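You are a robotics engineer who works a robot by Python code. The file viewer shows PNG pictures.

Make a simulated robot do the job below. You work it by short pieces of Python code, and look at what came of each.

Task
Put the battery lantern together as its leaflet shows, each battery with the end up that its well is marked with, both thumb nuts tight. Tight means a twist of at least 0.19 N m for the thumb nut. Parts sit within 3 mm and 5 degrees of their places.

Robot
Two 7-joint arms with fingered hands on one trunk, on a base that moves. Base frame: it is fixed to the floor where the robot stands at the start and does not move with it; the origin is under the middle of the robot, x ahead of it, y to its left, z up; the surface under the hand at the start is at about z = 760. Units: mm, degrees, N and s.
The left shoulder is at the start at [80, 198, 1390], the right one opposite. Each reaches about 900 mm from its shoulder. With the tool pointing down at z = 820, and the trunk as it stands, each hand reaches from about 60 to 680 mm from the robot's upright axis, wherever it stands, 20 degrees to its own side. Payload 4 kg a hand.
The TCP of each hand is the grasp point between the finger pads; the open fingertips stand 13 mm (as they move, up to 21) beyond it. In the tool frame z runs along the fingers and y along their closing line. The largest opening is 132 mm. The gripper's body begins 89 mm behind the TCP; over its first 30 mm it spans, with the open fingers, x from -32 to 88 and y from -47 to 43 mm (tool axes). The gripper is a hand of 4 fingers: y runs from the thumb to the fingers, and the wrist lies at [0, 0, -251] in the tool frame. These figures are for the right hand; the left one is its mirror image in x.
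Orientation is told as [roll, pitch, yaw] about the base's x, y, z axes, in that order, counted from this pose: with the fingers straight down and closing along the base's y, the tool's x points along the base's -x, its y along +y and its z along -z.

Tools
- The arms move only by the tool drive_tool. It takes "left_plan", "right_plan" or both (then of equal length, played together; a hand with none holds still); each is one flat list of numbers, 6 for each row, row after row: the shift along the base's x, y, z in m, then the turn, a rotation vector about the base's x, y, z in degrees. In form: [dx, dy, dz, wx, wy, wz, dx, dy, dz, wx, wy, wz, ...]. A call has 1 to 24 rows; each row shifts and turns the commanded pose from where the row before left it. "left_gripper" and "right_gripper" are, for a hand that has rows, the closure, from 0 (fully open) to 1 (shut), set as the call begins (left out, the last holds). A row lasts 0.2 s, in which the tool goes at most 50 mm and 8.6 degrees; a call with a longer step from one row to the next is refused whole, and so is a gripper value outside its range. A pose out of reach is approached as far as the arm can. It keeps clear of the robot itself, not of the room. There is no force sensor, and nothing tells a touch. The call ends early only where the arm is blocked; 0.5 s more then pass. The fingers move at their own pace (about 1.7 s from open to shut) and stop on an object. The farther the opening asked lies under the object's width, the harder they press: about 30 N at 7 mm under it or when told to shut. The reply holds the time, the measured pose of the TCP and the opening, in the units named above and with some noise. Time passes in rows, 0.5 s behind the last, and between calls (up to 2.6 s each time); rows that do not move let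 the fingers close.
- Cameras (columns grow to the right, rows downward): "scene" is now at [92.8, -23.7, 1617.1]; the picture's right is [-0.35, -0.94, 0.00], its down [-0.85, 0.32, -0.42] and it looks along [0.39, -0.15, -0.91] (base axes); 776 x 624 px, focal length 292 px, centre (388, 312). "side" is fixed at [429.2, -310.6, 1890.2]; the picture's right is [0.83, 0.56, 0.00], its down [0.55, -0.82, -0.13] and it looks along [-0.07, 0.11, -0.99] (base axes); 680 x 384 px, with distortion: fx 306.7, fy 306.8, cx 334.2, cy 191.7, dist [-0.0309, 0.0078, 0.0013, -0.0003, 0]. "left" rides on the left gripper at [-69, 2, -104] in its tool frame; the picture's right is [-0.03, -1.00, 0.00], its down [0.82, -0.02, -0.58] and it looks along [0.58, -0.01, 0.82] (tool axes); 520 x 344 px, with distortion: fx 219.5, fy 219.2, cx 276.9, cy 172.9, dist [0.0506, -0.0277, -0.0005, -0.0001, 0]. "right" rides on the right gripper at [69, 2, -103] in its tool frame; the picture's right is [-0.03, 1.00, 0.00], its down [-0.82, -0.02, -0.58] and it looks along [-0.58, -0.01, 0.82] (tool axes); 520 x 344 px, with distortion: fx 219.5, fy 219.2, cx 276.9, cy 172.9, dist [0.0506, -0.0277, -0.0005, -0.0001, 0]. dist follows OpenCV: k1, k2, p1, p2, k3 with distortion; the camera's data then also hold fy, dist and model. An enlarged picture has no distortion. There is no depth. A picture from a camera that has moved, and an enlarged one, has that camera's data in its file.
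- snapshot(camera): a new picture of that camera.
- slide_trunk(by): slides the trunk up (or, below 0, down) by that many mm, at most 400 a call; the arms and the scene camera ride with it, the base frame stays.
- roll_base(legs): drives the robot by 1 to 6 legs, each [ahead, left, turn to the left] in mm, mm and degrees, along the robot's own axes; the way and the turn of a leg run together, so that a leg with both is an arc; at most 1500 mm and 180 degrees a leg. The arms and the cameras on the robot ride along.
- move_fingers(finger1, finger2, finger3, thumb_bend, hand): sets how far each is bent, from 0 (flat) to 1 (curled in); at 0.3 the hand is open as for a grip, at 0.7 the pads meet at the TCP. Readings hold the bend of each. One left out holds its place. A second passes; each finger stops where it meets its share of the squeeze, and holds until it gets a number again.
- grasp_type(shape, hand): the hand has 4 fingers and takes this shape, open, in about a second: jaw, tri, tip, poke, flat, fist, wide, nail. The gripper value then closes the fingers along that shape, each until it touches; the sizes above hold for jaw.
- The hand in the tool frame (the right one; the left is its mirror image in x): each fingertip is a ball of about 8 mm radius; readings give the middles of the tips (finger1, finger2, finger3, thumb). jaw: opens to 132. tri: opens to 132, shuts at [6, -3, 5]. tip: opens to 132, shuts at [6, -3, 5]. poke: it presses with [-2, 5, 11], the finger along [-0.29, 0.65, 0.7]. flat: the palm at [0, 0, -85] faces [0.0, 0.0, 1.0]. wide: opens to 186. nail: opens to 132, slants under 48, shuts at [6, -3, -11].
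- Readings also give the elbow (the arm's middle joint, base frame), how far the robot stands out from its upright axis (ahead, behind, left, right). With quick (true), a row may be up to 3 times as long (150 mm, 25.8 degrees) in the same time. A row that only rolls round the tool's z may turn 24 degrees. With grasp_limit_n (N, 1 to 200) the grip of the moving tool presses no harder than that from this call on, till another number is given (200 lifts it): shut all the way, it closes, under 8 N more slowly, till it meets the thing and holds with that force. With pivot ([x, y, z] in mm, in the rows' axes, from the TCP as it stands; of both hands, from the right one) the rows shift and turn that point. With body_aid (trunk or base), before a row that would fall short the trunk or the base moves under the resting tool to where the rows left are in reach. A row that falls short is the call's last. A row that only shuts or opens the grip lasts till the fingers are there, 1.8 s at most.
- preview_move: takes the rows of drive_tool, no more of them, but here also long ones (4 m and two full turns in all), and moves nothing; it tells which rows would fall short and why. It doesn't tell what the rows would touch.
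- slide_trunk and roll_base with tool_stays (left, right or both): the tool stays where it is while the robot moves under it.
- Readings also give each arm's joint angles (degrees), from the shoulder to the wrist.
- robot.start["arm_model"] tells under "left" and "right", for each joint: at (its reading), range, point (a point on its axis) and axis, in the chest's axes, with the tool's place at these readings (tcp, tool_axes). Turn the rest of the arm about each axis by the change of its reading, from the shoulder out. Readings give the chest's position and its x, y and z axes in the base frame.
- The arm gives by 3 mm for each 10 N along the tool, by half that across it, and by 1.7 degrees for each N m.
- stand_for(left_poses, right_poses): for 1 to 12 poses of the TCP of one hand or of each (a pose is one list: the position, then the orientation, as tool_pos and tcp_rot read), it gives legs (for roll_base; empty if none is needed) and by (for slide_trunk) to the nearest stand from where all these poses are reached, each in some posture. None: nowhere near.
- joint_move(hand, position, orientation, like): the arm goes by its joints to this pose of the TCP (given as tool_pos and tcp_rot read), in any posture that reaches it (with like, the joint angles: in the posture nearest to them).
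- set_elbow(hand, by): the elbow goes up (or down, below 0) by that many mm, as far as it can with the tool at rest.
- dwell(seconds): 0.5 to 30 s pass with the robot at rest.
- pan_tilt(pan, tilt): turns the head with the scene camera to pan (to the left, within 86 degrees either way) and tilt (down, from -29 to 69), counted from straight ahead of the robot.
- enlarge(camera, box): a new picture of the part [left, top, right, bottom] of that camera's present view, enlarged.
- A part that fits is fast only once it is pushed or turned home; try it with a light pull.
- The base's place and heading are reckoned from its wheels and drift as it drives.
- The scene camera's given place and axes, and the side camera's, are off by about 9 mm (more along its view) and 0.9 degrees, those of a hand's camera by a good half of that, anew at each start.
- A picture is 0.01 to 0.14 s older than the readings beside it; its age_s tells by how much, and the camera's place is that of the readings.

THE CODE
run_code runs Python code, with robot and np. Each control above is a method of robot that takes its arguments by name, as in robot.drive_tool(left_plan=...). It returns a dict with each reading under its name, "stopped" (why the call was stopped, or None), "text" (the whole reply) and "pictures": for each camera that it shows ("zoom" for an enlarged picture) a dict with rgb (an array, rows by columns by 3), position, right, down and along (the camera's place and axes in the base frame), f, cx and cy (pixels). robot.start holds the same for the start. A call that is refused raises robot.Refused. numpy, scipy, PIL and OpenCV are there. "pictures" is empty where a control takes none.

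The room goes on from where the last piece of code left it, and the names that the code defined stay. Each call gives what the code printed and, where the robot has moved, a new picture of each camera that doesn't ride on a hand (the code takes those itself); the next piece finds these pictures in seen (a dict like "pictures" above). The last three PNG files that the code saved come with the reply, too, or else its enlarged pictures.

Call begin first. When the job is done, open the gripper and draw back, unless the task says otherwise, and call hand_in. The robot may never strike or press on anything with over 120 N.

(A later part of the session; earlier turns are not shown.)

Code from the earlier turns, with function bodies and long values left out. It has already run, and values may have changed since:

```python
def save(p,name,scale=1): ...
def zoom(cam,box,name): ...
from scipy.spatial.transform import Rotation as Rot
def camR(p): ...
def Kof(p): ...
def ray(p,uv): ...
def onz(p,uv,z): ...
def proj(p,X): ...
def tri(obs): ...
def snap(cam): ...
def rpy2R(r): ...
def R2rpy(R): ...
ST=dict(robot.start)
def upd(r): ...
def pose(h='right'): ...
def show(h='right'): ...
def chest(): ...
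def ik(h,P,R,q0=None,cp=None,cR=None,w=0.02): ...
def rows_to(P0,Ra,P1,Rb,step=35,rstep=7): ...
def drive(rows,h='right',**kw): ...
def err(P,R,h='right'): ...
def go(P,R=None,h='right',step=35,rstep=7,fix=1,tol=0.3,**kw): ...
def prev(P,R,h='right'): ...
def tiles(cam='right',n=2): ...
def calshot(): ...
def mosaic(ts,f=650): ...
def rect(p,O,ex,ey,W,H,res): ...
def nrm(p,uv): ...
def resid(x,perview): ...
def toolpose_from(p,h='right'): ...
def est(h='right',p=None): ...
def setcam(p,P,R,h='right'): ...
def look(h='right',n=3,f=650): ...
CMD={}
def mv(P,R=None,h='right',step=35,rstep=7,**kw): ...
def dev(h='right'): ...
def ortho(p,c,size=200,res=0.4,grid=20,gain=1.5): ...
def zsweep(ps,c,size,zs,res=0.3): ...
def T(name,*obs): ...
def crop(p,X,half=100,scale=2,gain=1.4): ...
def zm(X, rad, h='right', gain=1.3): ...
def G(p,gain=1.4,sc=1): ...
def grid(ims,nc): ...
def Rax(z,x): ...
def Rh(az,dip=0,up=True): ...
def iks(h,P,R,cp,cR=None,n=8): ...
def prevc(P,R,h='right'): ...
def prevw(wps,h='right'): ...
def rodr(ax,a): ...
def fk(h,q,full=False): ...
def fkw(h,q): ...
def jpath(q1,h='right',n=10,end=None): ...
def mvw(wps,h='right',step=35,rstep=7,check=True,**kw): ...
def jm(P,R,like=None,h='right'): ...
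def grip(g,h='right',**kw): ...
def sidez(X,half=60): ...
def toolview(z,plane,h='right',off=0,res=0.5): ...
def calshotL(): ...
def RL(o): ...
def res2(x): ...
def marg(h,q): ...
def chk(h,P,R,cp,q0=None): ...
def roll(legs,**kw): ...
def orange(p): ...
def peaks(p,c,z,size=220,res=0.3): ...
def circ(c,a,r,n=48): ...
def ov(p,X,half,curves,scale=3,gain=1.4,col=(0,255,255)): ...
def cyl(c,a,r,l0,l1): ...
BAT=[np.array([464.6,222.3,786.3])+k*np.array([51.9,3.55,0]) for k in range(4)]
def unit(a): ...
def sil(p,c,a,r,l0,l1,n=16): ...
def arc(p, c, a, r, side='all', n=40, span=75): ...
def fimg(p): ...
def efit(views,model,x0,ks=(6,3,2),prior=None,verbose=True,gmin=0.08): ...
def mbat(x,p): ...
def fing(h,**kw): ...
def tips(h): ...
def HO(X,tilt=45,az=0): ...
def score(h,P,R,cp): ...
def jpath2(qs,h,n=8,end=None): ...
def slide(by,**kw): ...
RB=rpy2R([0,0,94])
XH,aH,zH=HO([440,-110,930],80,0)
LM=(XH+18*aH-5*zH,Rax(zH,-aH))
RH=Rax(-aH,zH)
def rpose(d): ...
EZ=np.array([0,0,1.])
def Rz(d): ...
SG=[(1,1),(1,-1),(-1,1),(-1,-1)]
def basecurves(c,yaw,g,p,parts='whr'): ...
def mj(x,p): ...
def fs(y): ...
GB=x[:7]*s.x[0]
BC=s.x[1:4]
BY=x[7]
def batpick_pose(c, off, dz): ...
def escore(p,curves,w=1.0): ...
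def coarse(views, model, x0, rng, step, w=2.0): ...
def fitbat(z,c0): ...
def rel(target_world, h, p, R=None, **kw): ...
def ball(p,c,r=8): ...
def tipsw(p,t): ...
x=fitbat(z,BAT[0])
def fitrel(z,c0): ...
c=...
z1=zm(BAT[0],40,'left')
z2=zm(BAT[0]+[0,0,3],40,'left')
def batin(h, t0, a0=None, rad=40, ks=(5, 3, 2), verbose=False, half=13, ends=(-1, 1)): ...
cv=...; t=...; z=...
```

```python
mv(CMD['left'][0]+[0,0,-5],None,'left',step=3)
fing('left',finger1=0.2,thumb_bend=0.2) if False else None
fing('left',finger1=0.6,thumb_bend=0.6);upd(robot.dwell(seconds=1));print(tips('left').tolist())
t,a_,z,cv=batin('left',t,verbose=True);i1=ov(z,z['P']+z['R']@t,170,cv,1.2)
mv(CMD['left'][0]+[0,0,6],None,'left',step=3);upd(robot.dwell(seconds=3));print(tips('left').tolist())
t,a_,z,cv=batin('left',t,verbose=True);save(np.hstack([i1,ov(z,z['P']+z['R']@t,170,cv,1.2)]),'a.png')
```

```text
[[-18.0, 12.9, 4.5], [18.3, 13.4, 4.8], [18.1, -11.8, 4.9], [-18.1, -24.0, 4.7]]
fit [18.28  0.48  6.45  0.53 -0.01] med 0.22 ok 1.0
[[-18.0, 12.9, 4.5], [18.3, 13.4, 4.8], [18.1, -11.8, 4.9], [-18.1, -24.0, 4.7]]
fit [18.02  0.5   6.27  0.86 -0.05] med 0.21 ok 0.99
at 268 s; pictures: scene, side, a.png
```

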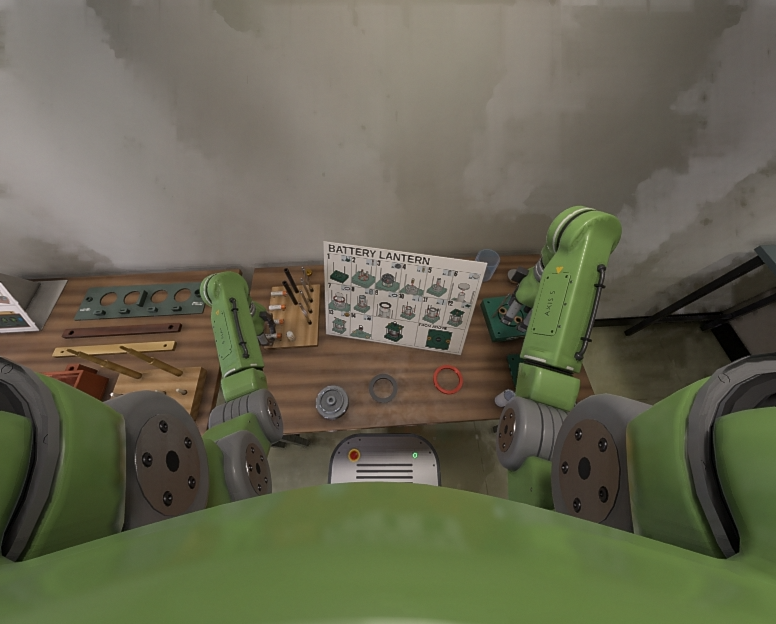

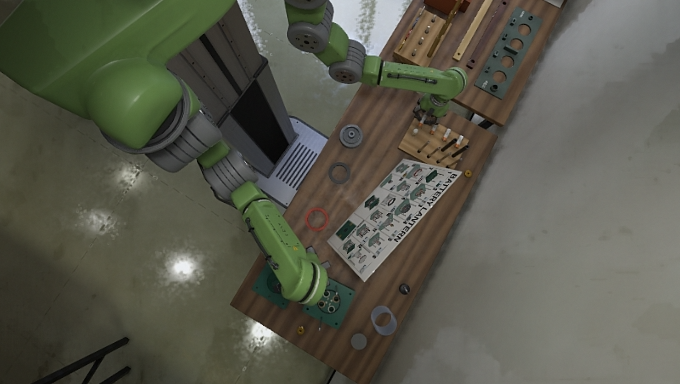

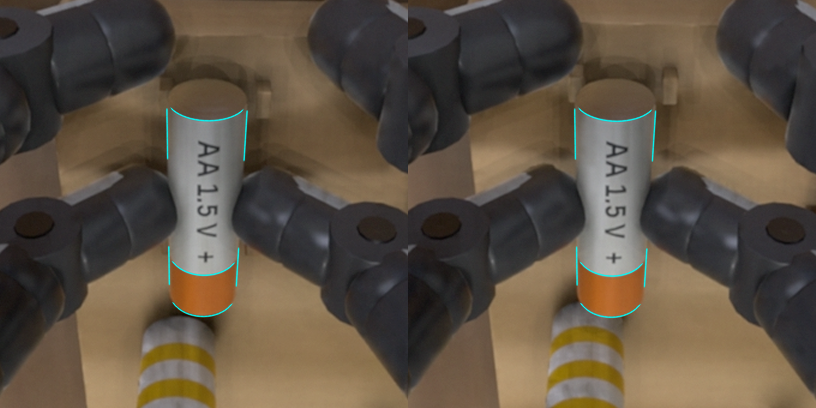

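```python
mv(CMD['left'][0]+[0,0,15],None,'left',step=5)
fing('left',finger1=0.2,thumb_bend=0.2);upd(robot.dwell(seconds=1.5));print(tips('left').tolist())
if tips('left')[0,1]<75: fing('left',finger1=0.2);upd(robot.dwell(seconds=1.5));print(tips('left').tolist())
t,a_,z,cv=batin('left',t,verbose=True)
assert abs(t[2]-6)<2 and tips('left')[0,1]>75
mvw([(CMD['left'][0]+[0,10,140],None),([450,260,980],rpy2R([0,0,180])),([450,130,970],rpy2R([0,0,270])),LM],'left',step=20,rstep=5);upd(robot.dwell(seconds=0.5))
t,a_,z,cv=batin('left',t,verbose=True);i1=ov(z,z['P']+z['R']@t,170,cv,1.2)
cw=z['P']+z['R']@t;aw=z['R']@a_;print(cw,aw.round(3).tolist(),XH,aH.round(3).tolist())
mvw([(rpose(70),RH)],'right');upd(robot.dwell(seconds=0.5));print(tips('right').tolist())
zr=zm(cw,35,'right');save(np.hstack([i1,ov(zr,cw,170,cyl(cw,aw,7.04,-24.1,24.1),1.2)]),'a.png')
```

```text
[[-17.5, 45.6, 8.1], [18.3, 13.4, 4.8], [18.1, -11.8, 4.9], [-17.8, -62.2, 6.3]]
[[-18.1, 69.4, 4.8], [18.3, 13.4, 4.8], [18.1, -11.8, 4.9], [-17.9, -76.4, 4.0]]
fit [19.43  0.5   7.8  -0.21 -0.05] med 0.26 ok 1.0
Traceback (most recent call last):
  File "code54", line 6, in <module>
    assert abs(t[2]-6)<2 and tips('left')[0,1]>75
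           ^^^^^^^^^^^^^^^^^^^^^^^^^^^^^^^^^^^^^^
AssertionError
at 274 s; pictures: scene, side, 730_zoom.png
```

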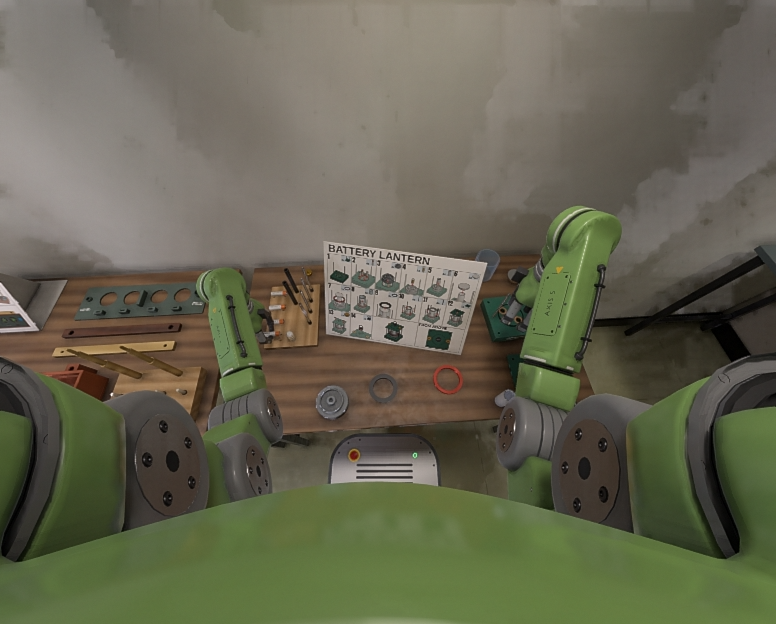

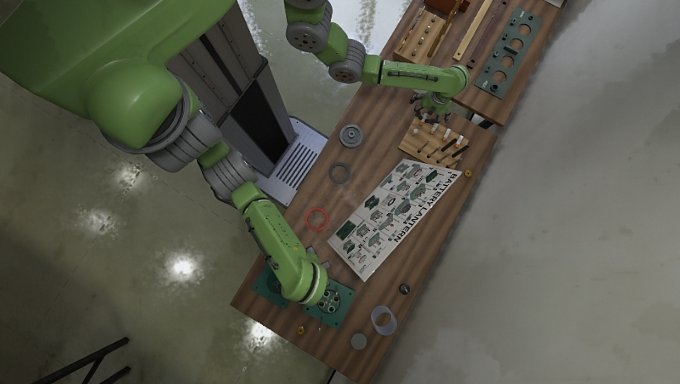

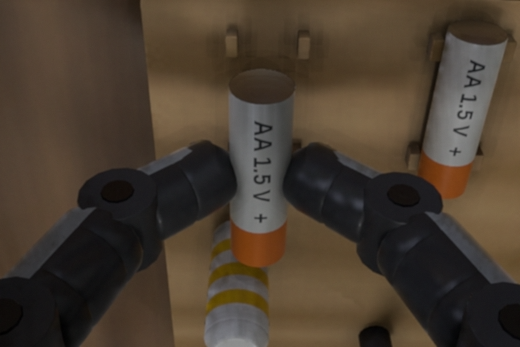

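```python
fing('left',finger1=0.2,thumb_bend=0.2);upd(robot.dwell(seconds=0.5));print(tips('left').tolist())
t,a_,z,cv=batin('left',[18,0.5,6.3],verbose=True)
assert abs(t[2]-6)<2.5 and tips('left')[0,1]>75
mvw([(CMD['left'][0]+[0,10,140],None),([450,260,980],rpy2R([0,0,180])),([450,130,970],rpy2R([0,0,270])),LM],'left',step=20,rstep=5);upd(robot.dwell(seconds=0.5))
t,a_,z,cv=batin('left',t,verbose=True);i1=ov(z,z['P']+z['R']@t,170,cv,1.2)
cw=z['P']+z['R']@t;aw=z['R']@a_;print(cw,aw.round(3).tolist(),XH,aH.round(3).tolist())
mvw([(rpose(70),RH)],'right');upd(robot.dwell(seconds=0.5));print(tips('right').tolist())
zr=zm(cw,35,'right');save(np.hstack([i1,ov(zr,cw,170,cyl(cw,aw,7.04,-24.1,24.1),1.2)]),'a.png')
```

```text
[[-18.1, 77.4, 3.2], [18.3, 13.4, 4.8], [18.1, -11.8, 4.9], [-18.4, -90.1, -2.5]]
fit [19.39  0.5   7.76 -0.21 -0.06] med 0.24 ok 1.0
fit [17.91  0.5   6.53  0.88  0.03] med 0.38 ok 0.97
[ 440.2 -112.8  931.4] [-0.001, 0.16, -0.987] [ 440. -110.  930.] [0.0, -0.174, 0.985]
STOPPED: stopped in row 3 (right hand): the arm was blocked (arm near the robot's body); the commanded pose is now the measured one
right pos [ 429.6 -394.8 1018. ] rot [ 0.4 -0.6 62.3] open 29.6 q [ 14.2 -40.   94.2  61.  115.3 154.2 -51.6] t 290.0
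time_s: 290.0
left_tool_pos: [439.6, -109.2, 950.2]
left_tcp_rot: [-0.5, -79.9, -89.6]
left_opening: 152.7
left_shape: fingers
left_bend: [0.27, 0.67, 0.68, 0.25]
left_fingertips: [[-18.1, 77.4, 3.2],
Traceback (most recent call last):
  File "code55", line 8, in <module>
    mvw([(rpose(70),RH)],'right');upd(robot.dwell(seconds=0.5));print(tips('right').tolist())
    ~~~^^^^^^^^^^^^^^^^^^^^^^^^^^
  File "code18", line 29, in mvw
    show(h);print(r['text'][:200]);CMD[h]=est(h);raise RuntimeError('stopped/far '+str(r['stopped'])+str(e)+str(w))
                                                 ^^^^^^^^^^^^^^^^^^^^^^^^^^^^^^^^^^^^^^^^^^^^^^^^^^^^^^^^^^^^^^^^^^
RuntimeError: stopped/far stopped in row 3 (right hand): the arm was blocked (arm near the robot's body); the commanded pose is now the measured one[ 10.4 289.5 -11. ][ 9.1 -2.7 27.6]
at 290 s; pictures: scene, side, 736_zoom.png, 744_zoom.png
```

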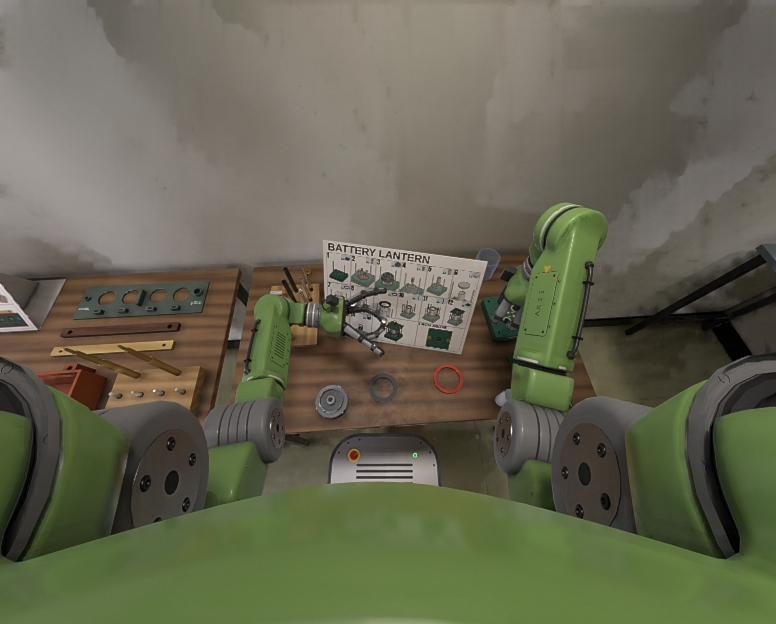

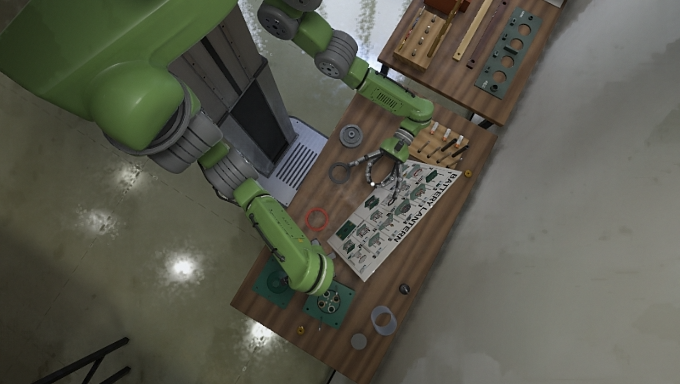

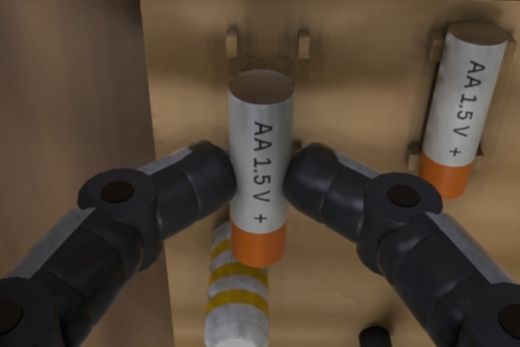

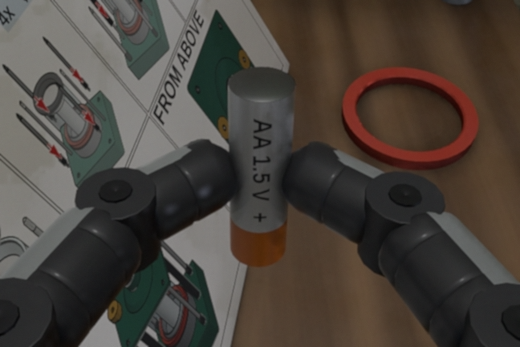

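```python
mvw([([475,-400,1000],[0,0,62])],'right')
r=upd(robot.set_elbow(hand='right',by=-60));show();print(dev())
mvw([([470,-270,1005],[0,-5,75]),(rpose(70),RH)],'right',step=25);upd(robot.dwell(seconds=0.5));print(tips('right').tolist());show();print(dev('left'),dev('right'))
t,a_,z,cv=batin('left',t,verbose=True);cw=z['P']+z['R']@t;aw=z['R']@a_
zr=zm(cw,35,'right');save(np.hstack([ov(zr,cw,170,cyl(cw,aw,7.04,-24.1,24.1),1.2)]),'a.png')
```

```text
right pos [ 473.3 -400.2 1002. ] rot [-0.2  0.  61.8] open 29.6 q [ 13.  -22.   78.8  60.7 108.9 160.5 -56. ] t 291.8
[-1.3 -1.1  2.4 -0.1 -0.2 -0.2]
[[17.3, 23.3, 4.7], [-17.8, 22.7, 5.0], [-17.7, -22.8, 4.5], [16.9, -24.1, 5.6]]
right pos [ 441.2 -104.5 1008.3] rot [  0. -10.  90.] open 29.6 q [-25.7 -21.5  73.3  66.2 128.3 149.5 -31.6] t 295.9
[ 0.3 -0.9  0.6  0.1  0.1 -0.1] [ 0.7  0.4  0.5 -0.   0.   0. ]
fit [18.12  0.49  6.69  0.73  0.15] med 0.25 ok 0.99
at 296 s; pictures: scene, side, a.png
```

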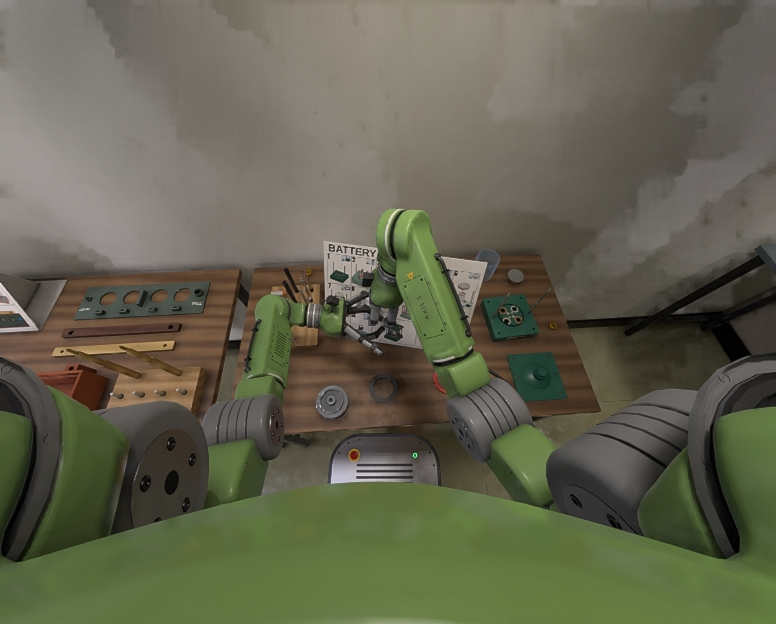

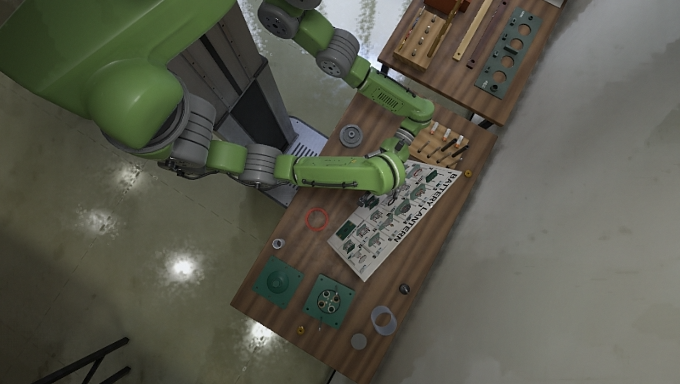

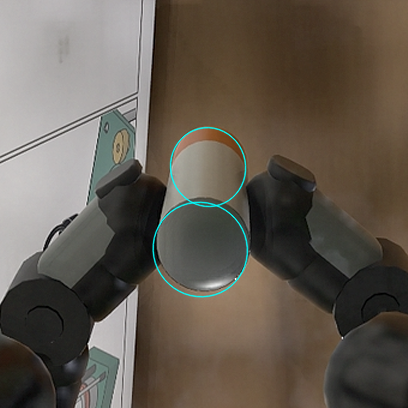

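```python
def mtop(c,up,p,sides=(-20,20)):
    return [circ(c+up*24.1,up,7.04,40)]+sil(p,c,up,7.04,*sides,8)+[arc(p,c-up*24.1,up,7.04,'near',span=60)]
def seeR(cw,up,rad=28):
    zr=zm(cw,rad,'right');x=efit([zr],lambda x,p:mtop(x,up,p,(-22,-10)),cw,ks=(8,4,2),prior=[1,1,0.4],verbose=False);return x,zr
def hand_target(c,up,d): return c+up*(d+5)-18*CMD['right'][1][:,0]
up=-aw
c,zr=seeR(cw,up);print(c-cw)
rel(hand_target(c,up,36),'right',zr,step=10);upd(robot.dwell(seconds=0.5))
c,zr=seeR(cw,up);print(c-cw,zr['R'].T@(c-zr['P']));i1=ov(zr,c+15*up,170,mtop(c,up,zr)+[ball(zr,b) for b in tipsw(zr,tips('right'))],1.3)
rel(hand_target(c,up,17.5),'right',zr,step=5);upd(robot.dwell(seconds=0.5))
c,zr=seeR(cw,up);print(c-cw,zr['R'].T@(c-zr['P']),zr['R'].T@up*57.3);i2=ov(zr,c+15*up,170,mtop(c,up,zr)+[ball(zr,b) for b in tipsw(zr,tips('right'))],1.3)
t,a_,z,cv=batin('left',t,verbose=True);i3=ov(z,z['P']+z['R']@t,170,cv+[ball(z,b) for b in tipsw(zr,tips('right'))[::3]],1.3)
save(np.hstack([i1,i2,i3]),'a.png')
```

```text
[-0.4  0.4 -2.3]
[-0.3  0.8 -2.8] [17.8  0.3 41.7]
[-0.5  0.6 -1.7] [18.  -0.5 22.1] [ -0.6  -0.2 -57.3]
fit [18.21  0.57  6.78  0.86  0.14] med 0.25 ok 0.99
at 299 s; pictures: scene, side, a.png
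```

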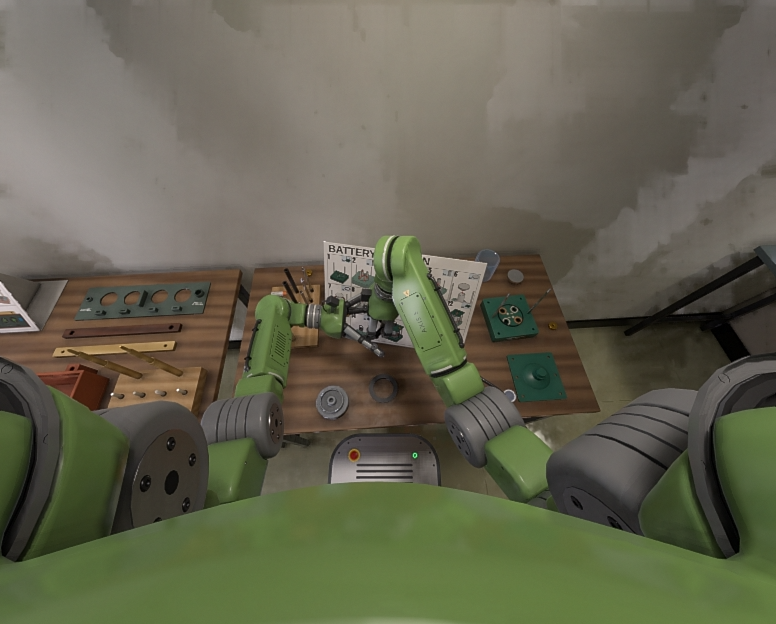

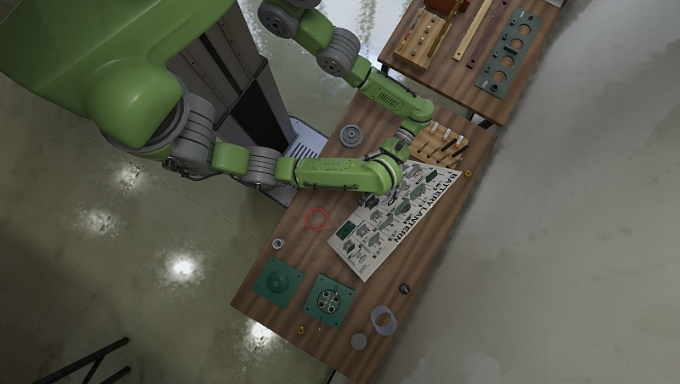

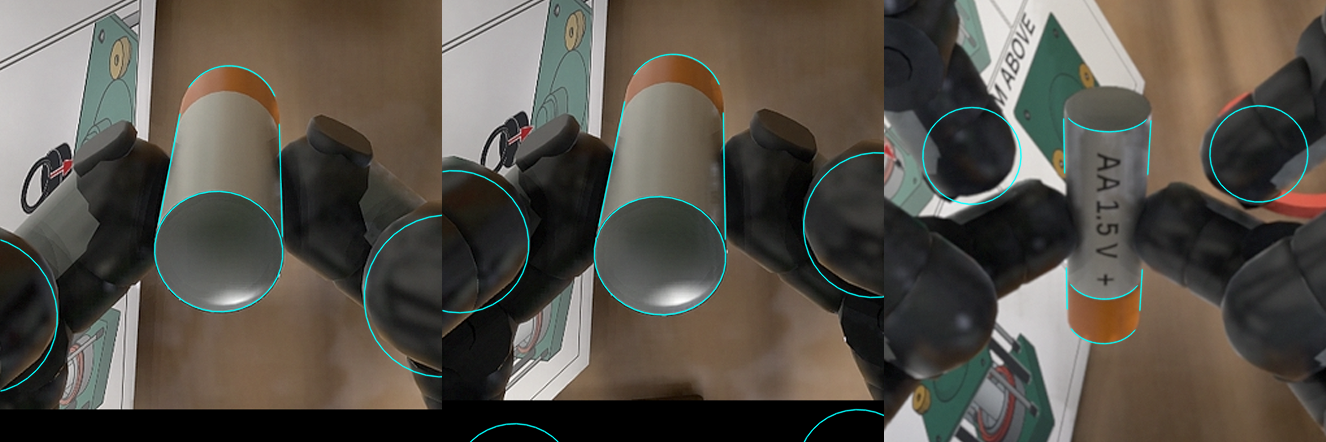

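```python
grip(1.0,'right',grasp_limit_n=7);upd(robot.dwell(seconds=1));print(tips('right').tolist())
grip(1.0,'right',grasp_limit_n=14);upd(robot.dwell(seconds=1));print(tips('right').tolist(),tips('left').tolist())
c,zr=seeR(cw,up);print(zr['R'].T@(c-zr['P']));i2=ov(zr,c+15*up,170,mtop(c,up,zr)+[ball(zr,b) for b in tipsw(zr,tips('right'))],1.3)
t,a_,z,cv=batin('left',t,verbose=True);i3=ov(z,z['P']+z['R']@t,170,cv,1.3)
save(np.hstack([i2,i3]),'a.png')
```

```text
[[17.9, 11.9, 5.2], [-18.2, 5.8, 4.8], [-17.9, -5.9, 6.1], [18.5, -14.3, 5.6]]
[[18.1, 10.9, 5.6], [-18.2, 5.8, 4.8], [-18.1, -3.8, 5.3], [18.0, -12.9, 5.0]] [[-17.7, 84.0, 0.0], [18.3, 13.4, 4.8], [17.9, -11.4, 4.0], [-18.4, -90.1, -2.5]]
[18.7 -0.6 19.3]
fit [26.43  0.42 15.66 -2.98 -0.04] med 0.48 ok 0.91
at 303 s; pictures: scene, side, a.png
```

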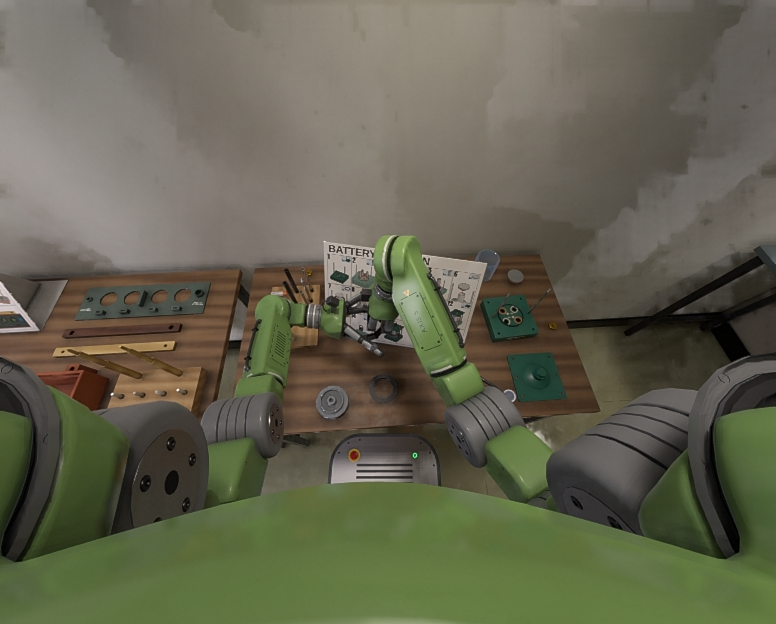

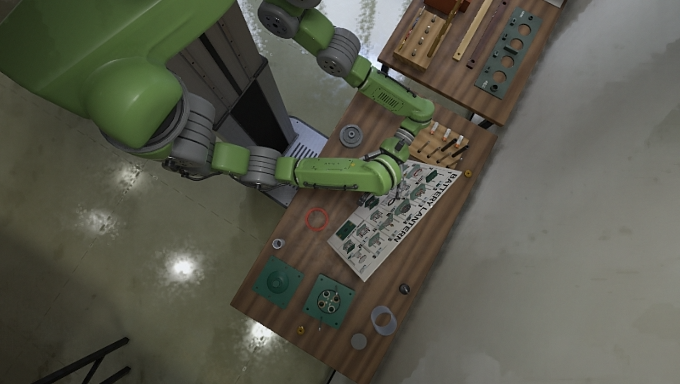

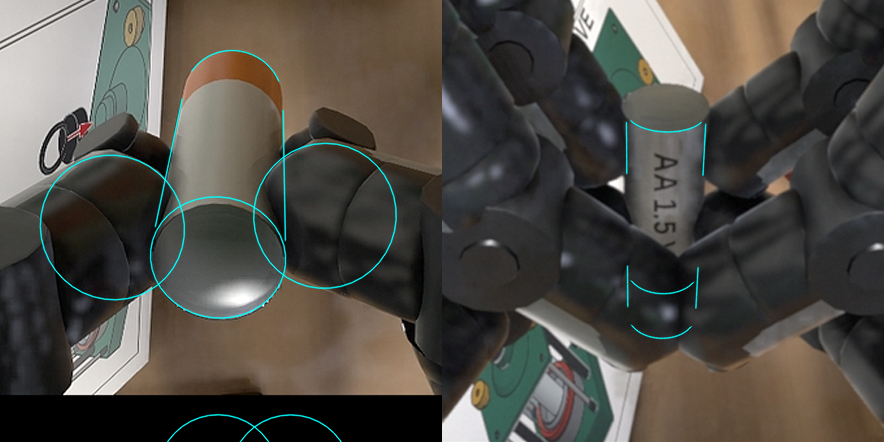

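```python
fing('left',finger2=0.57,finger3=0.57);upd(robot.dwell(seconds=0.5));print(tips('left').tolist(),tips('right').tolist())
if abs(tips('left')[1:3,1]).min()<20: fing('left',finger2=0.57,finger3=0.57);print(tips('left').tolist())
mv(CMD['right'][0]+aH*40,None,'right',step=6);upd(robot.dwell(seconds=0.5));print(tips('right').tolist())
def mheld(x,p,P,R):
    # x: centre (tool), tilt about y, tilt about x
    upt=unit([np.radians(x[3]),np.radians(x[4]),-1]);c=P+R@x[:3];u=R@upt
    if p['h']=='right': return [arc(p,c+u*24.1,u,7.04,'near',span=50),arc(p,c+u*24.1,u,7.04,'far',span=50)]+sil(p,c,u,7.04,-22,5,8)+[arc(p,c-u*24.1,u,7.04,'near',span=60)]
    return sil(p,c,u,7.04,-22,8,8)+[arc(p,c-u*24.1,u,7.04,'near',span=60),arc(p,c+u*24.1,u,7.04,'near',span=40)]
def held2(x0,two=True):
    P,R=est('right');c=P+R@x0[:3];zr=zm(c,25,'right');zr['h']='right';vs=[zr]
    if two:
        zl=zm(c,40,'left');zl['h']='left';vs.append(zl)
        m=lambda x,p:mheld(x[:5],p,zr['P']+(x[5:8] if p['h']=='left' else 0),zr['R'])
        x=efit(vs,m,np.r_[x0,0,0,0],ks=(8,4,2,2),prior=[1,9,1,9,9,.8,.8,.8])
    else:
        m=lambda x,p:mheld(x,p,zr['P'],zr['R']);x=efit(vs,m,x0,ks=(6,3,2),prior=[1,9,.2,9,9])
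    return x[:5],[ov(p,c,170,m(x,p),1.2) for p in vs]
HB,ims=held2(np.array([18,-0.6,21,0,0.]));save(np.hstack(ims),'a.png')
```

```text
[[-17.7, 84.0, 0.0], [17.8, 31.0, 4.7], [17.6, -30.2, 5.3], [-18.7, -89.3, -0.9]] [[18.1, 10.9, 5.6], [-18.2, 5.8, 4.8], [-18.5, -4.9, 4.4], [17.1, -13.7, 4.3]]
[[18.0, 12.1, 6.6], [-18.2, 5.8, 4.8], [-18.4, -5.3, 6.0], [17.4, -13.3, 4.9]]
fit [17.24 -0.96 22.77 -1.54  0.46  1.38  5.67  6.67] med 0.25 ok 0.92
at 308 s; pictures: scene, side, a.png
```

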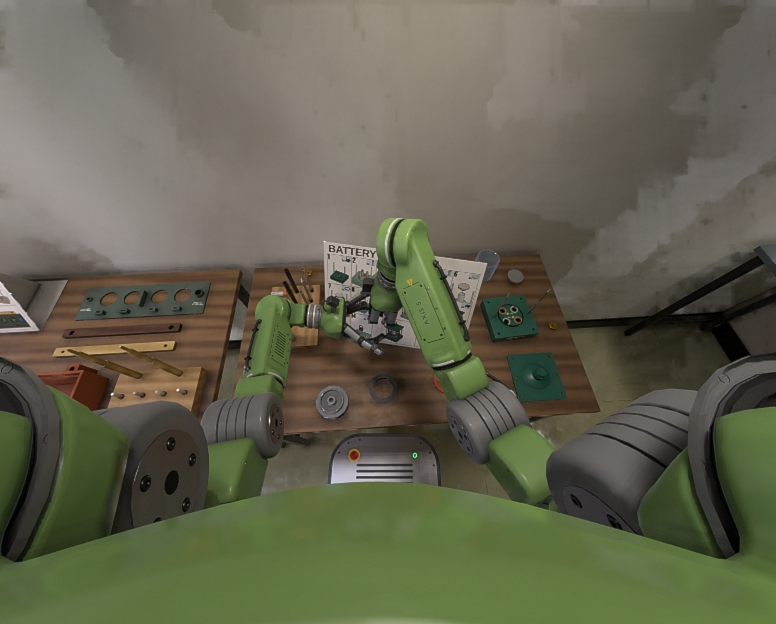

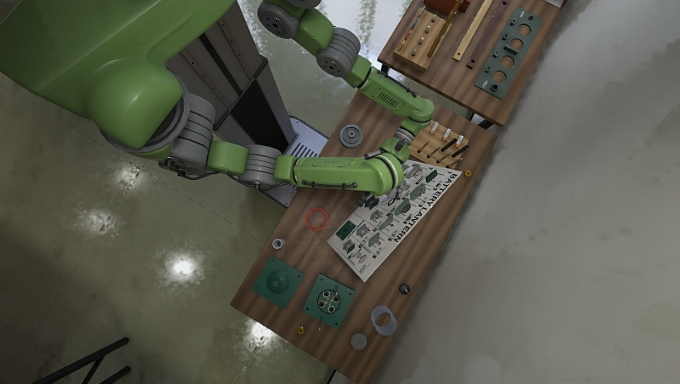

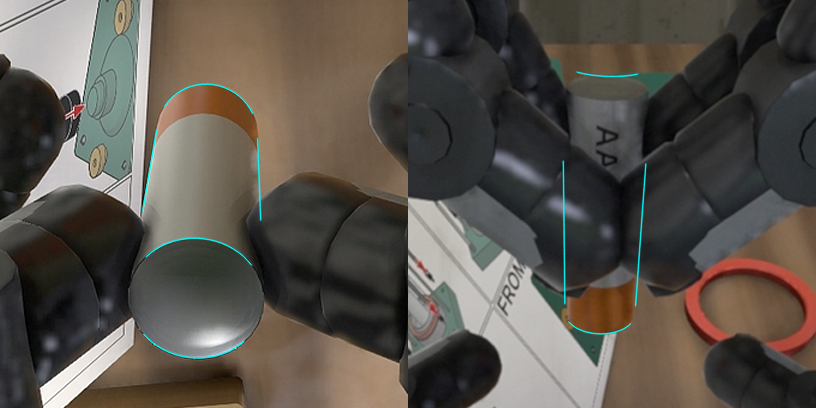

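```python
def BW(u,v,z=0): return BC+Rz(BY)@np.array([u,v,z],float)
def wellpose(su,sv,HB,gap):
    yaw=BY+(90 if sv<0 else -90)+8*su*(-sv)
    R=rpy2R([0,0,yaw]);upt=unit([np.radians(HB[3]),np.radians(HB[4]),-1])
    R=Rot.align_vectors([EZ],[R@upt])[0].as_matrix()@R
    bot=HB[:3]-24.1*upt
    return BW(su*GB[0],sv*GB[0],gap)-R@bot,R
def fitbase(p,parts='wh',c0=None,ks=(6,3,2),pz=1.0,verbose=True):
    x=efit([p],lambda x,p:basecurves(x[:3],x[3],GB,p,parts),np.r_[BC if c0 is None else c0,BY],ks=ks,prior=[9,9,pz,0.3],verbose=verbose);return x
mv(CMD['right'][0]+aH*25,None,'right',step=15)
Pw,Rw=wellpose(1,-1,HB,170);print(Pw,R2rpy(Rw))
mvw([([470,-270,1025],[0,-5,90]),([480,-420,1025],[0,0,95]),(Pw,Rw)],'right',step=20);show()
Pw,Rw=wellpose(1,-1,HB,90);mvw([(Pw,Rw)],step=15);upd(robot.dwell(seconds=0.5));print(dev())
HB,ims=held2(HB,False)
z=zm(BC,90);x=fitbase(z);save(np.hstack([ims[0],ov(z,BC,170,basecurves(x[:3],x[3],GB,z),1.2)]),'a.png')
```

```text
[ 553.9 -511.6 1014.8] [  0.5  -1.5 105.6]
right pos [ 554.3 -511.3 1014.5] rot [  0.2  -1.6 105.6] open 4.7 q [ 24.1   9.5  66.9  31.7 126.8 140.6 -93.7] t 314.2
[-0.2 -0.5 -0.5  0.2 -0.2  0. ]
fit [16.77 -1.44 22.64 -1.51  2.42] med 0.22 ok 1.0
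fit [ 538.54 -511.46  796.96    7.56] med 0.26 ok 0.89
at 316 s; pictures: scene, side, a.png
```

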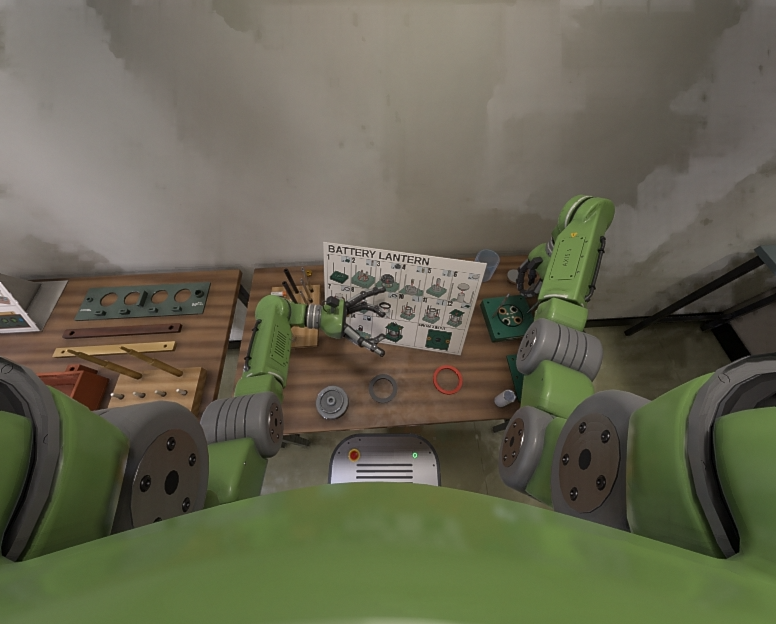

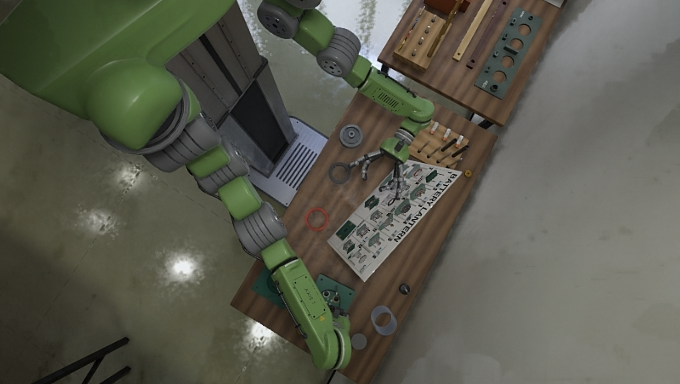

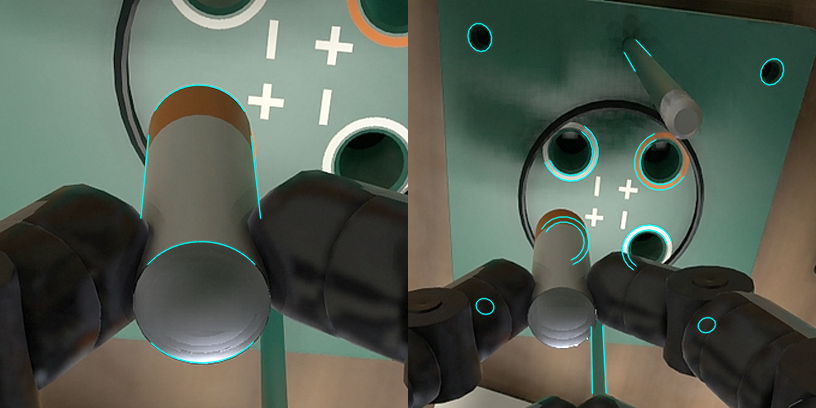

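```python
def wellalign(su,sv,gap,step=10,measure=True):
    global HB
    HB,ims=held2(HB,False)
    z=zm(BW(su*10,sv*25,0),60);xb=efit([z],lambda x,p:[c for c,(a,b) in zip(basecurves(x[:3],BY,GB,p,'w'),np.repeat(SG,2,0)) if b==sv]+[circ(x[:3]+Rz(BY)@[a*GB[3],sv*GB[3],0],EZ,GB[4],16) for a in(1,-1)],BC,ks=(8,4,2),prior=[9,9,0.3])
    Pw,Rw=wellpose(su,sv,HB,gap);Pw=Pw+xb-BC
    upt=unit([np.radians(HB[3]),np.radians(HB[4]),-1]);bot=z['P']+z['R']@(HB[:3]-24.1*upt);off=bot-(BW(su*GB[0],sv*GB[0])+xb-BC)
    print('bottom rel. well',off,'tilt',(z['R']@upt)[:2]*57.3)
    im=ov(z,bot,170,basecurves(xb,BY,GB,z,'w')+[circ(bot,z['R']@upt,7.04)],1.2)
    dR=Rw@z['R'].T
    mv(CMD['right'][0]+Pw-z['P'],dR@CMD['right'][1],step=step);upd(robot.dwell(seconds=0.5))
    return [ims[0],im]
wellalign(1,-1,12);ims=wellalign(1,-1,4,4);ims+=wellalign(1,-1,3,4)[1:];save(np.hstack(ims),'a.png');print(tips('right').tolist())
```

```text
fit [16.8  -1.45 22.57 -1.51  2.44] med 0.2 ok 0.99
fit [ 538.42 -511.54  796.87] med 0.36 ok 0.94
bottom rel. well [ 0.6  0.8 90.4] tilt [-2.1 -0.7]
fit [16.81 -1.46 22.52 -1.53  2.52] med 0.2 ok 1.0
fit [ 538.45 -511.84  796.83] med 0.21 ok 0.8
bottom rel. well [-0.3  0.4 12.9] tilt [ 0.1 -0. ]
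fit [16.85 -1.44 22.35 -1.51  2.57] med 0.21 ok 1.0
fit [ 537.79 -511.    796.75] med 0.27 ok 0.84
bottom rel. well [-0.4  0.2  4.1] tilt [ 0.1 -0.1]
[[18.0, 12.1, 6.6], [-18.2, 5.8, 4.8], [-18.3, -5.3, 4.3], [17.4, -13.3, 4.9]]
at 322 s; pictures: scene, side, a.png
```

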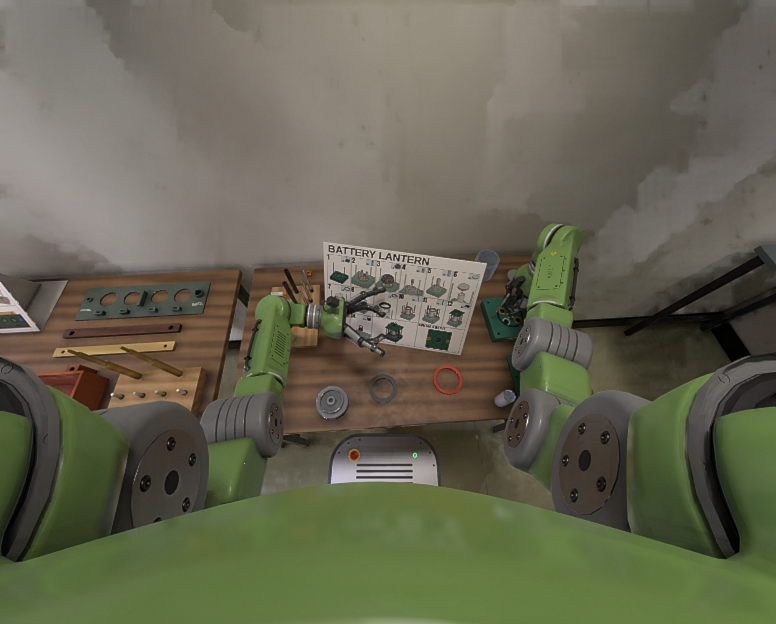

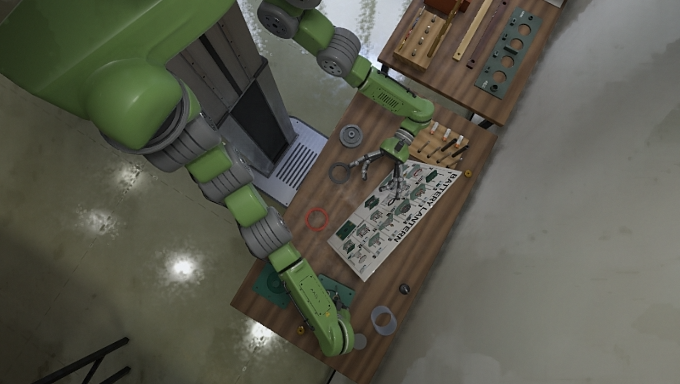

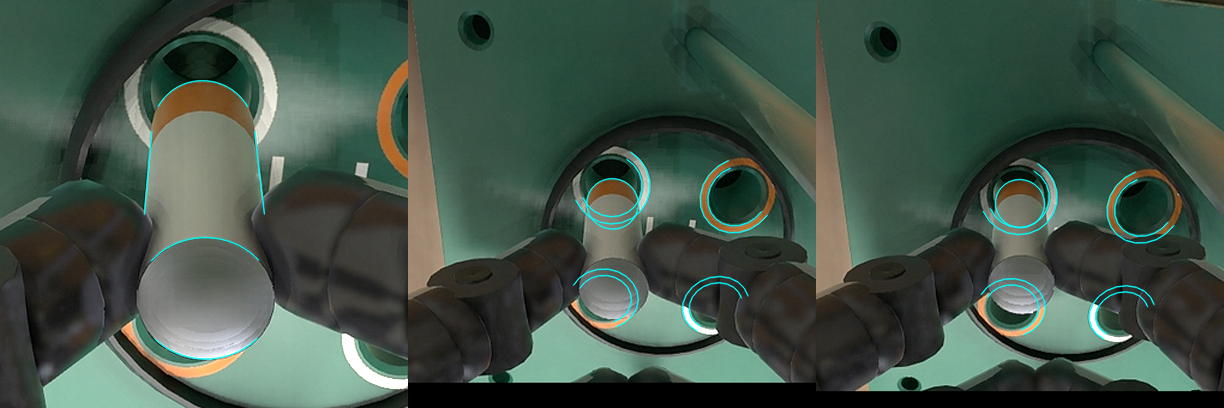

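```python
def down(d,h='right',step=3):
    mv(CMD[h][0]-[0,0,d],None,h,step=step);upd(robot.dwell(seconds=0.5))
def topcheck():
    P,R=est();upt=unit([np.radians(HB[3]),np.radians(HB[4]),-1]);t0=HB[:3]+24.1*upt;z=zm(P+R@HB[:3],30)
    m=lambda x,p:[arc(p,p['P']+p['R']@x,p['R']@upt,7.04,s,span=55) for s in('near','far')]
    x=efit([z],m,t0,ks=(8,4,2),prior=[0.5,9,5],verbose=False);print('top shift in hand',x-t0,'dev',dev()[:3],tips('right')[[0,3]].tolist());return z
ims=[]
for d in (7,8,6):
    down(d);ims.append(G(topcheck()))
save(grid(ims,3),'a.png',0.75)
```

```text
top shift in hand [ 0.1 -0.  -0.2] dev [-0.3 -0.5  0.2] [[18.0, 12.1, 6.6], [17.4, -13.3, 4.9]]
top shift in hand [ 0.1 -0.8  0.2] dev [-0.5 -0.4  0.6] [[17.5, 11.8, 6.0], [18.4, -14.2, 4.3]]
top shift in hand [ 0.1 -0.3 -0.2] dev [-0.4 -0.1  0. ] [[19.1, 12.6, 5.9], [17.6, -12.3, 4.5]]
at 326 s; pictures: scene, side, a.png
```

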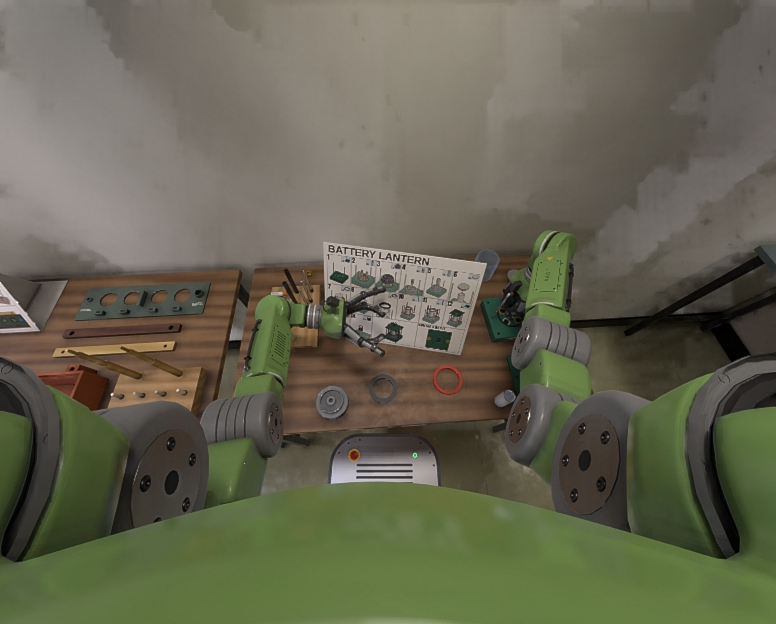

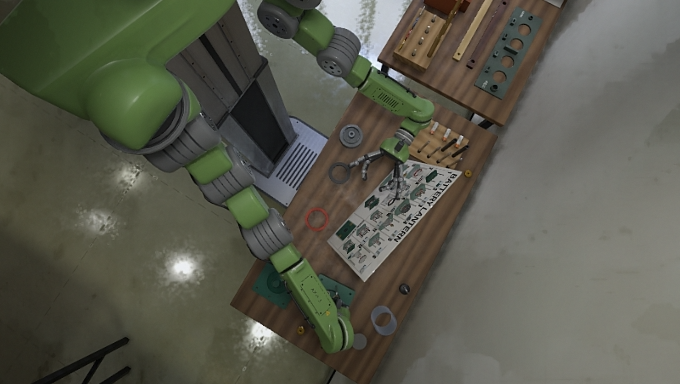

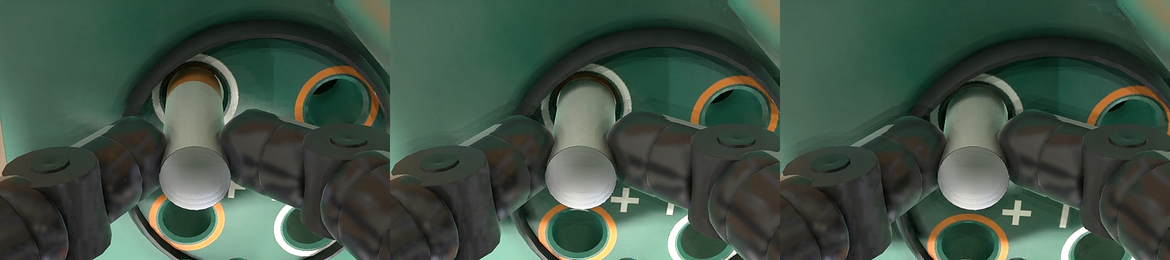

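```python
grip(0.80,'right');upd(robot.dwell(seconds=1));print(tips('right').tolist())
mv(CMD['right'][0]+[0,0,50],None,step=8);upd(robot.dwell(seconds=0.5))
def seated(su,sv,z0=816):
    z=zm(BW(su*GB[0],sv*GB[0],10),40);w=BW(su*GB[0],sv*GB[0])
    m=lambda x,p:[circ(x,EZ,7.04,40)]
    x=coarse([z],m,[w[0],w[1],z0],{2:14},0.5);x=efit([z],m,x,ks=(4,2),prior=[.3,.3,9]);print('top',x,'rel',x-w);return ov(z,x,170,m(x,z),1.2)
save(seated(1,-1),'a.png')
```

```text
[[18.4, 20.8, 6.5], [-17.8, 20.6, 4.8], [-17.9, -21.2, 5.2], [18.2, -20.8, 4.9]]
fit [ 559.22 -529.16  805.25] med 0.46 ok 0.98
top [ 559.2 -529.2  805.3] rel [ 0.1 -1.7  7.7]
at 331 s; pictures: scene, side, a.png
```

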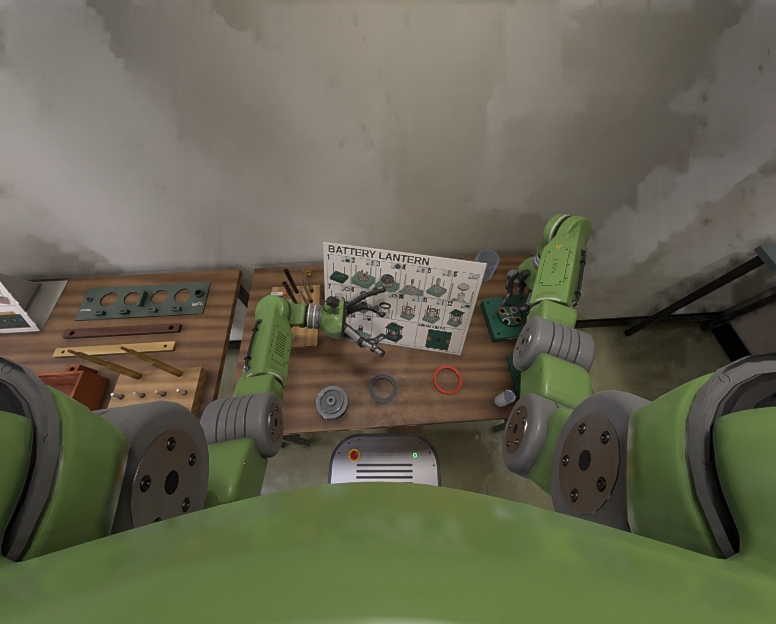

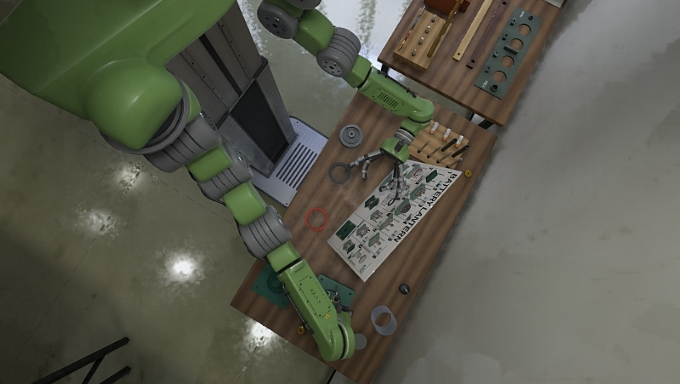

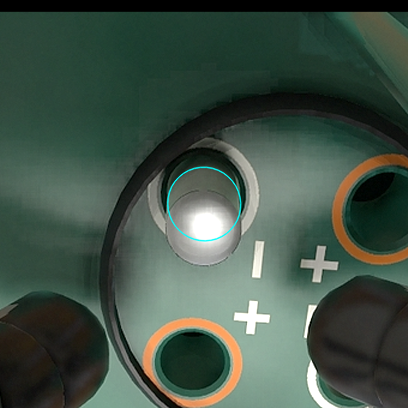

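```python
def right_out():
    P=CMD['right'][0].copy();P[2]=1000;mv(P,None,step=20)
    mvw([([490,-440,1005],[0,0,62])]);grip(0.77,'right',grasp_limit_n=30)
right_out()
def left_back(minus):
    w=[([450,130,970],rpy2R([0,0,270])),([450,260,980],rpy2R([0,0,180]))] if minus else []
    mvw(w+[([467,260,960],RB)],'left')
def pickbat(k,off):
    grip(0.6,'left',grasp_limit_n=30);grip(0.82,'left');upd(robot.dwell(seconds=1.5));print(tips('left')[:,1])
    assert np.abs(np.abs(tips('left')[:,1])-19.5).max()<2.5
    c0=BAT[k]+[1.3,-1,0]
    mvw([(batpick_pose(c0,off,165),RB),(batpick_pose(c0,off,45),RB)],'left',step=20);upd(robot.dwell(seconds=0.5))
    z=zm(c0,42,'left');x=fitbat(z,c0)
    rel(batpick_pose(x[:3],off,7),'left',z,step=8);upd(robot.dwell(seconds=0.5))
    z=zm(c0,40,'left');x=fitbat(z,x[:3]);c,t=fitrel(z,x[:3]);print(t)
    rel(batpick_pose(c,off,0.0),'left',z,step=4);upd(robot.dwell(seconds=0.5))
    z=zm(c0,40,'left');c,t=fitrel(z,c);print('at tray',t,z['P'])
    if t[2]>7.4:
        down(1,'left');z=zm(c0,40,'left');c,t=fitrel(z,c);print('at tray',t,z['P'])
    assert t[2]<7.8 and abs(t[1])<1.5
    grip(1.0,'left',grasp_limit_n=14);upd(robot.dwell(seconds=1.0));print(tips('left')[1:3].tolist())
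    mv(CMD['left'][0]+[0,0,12],None,'left',step=2.5);upd(robot.dwell(seconds=0.5))
    t,a_,z,cv=batin('left',[18-off,0,6.3],verbose=True);print(tips('left')[1:3].tolist())
    return t,a_,ov(z,z['P']+z['R']@t,170,cv,1.2)
left_back(True)
t,a_,im=pickbat(1,2);save(im,'a.png')
```

```text
[ 20.3  19.8 -18.7 -20.3]
fit [520.73 225.37 783.73   3.92] med 0.01 ok 1.0
fit [520.49 224.79 782.74   3.99] med 0.19 ok 1.0
[16.2 -0.2 11.6]
at tray [16.5  0.7  7.4] [519.4 241.7 789.7]
at tray [16.3  0.9  7.8] [519.6 241.6 790. ]
[[17.7, 12.0, 3.7], [18.0, -9.9, 4.3]]
fit [15.14  0.94  5.26  0.93 -0.  ] med 0.27 ok 1.0
[[17.7, 12.0, 3.7], [18.0, -9.9, 4.3]]
at 359 s; pictures: scene, side, a.png
```

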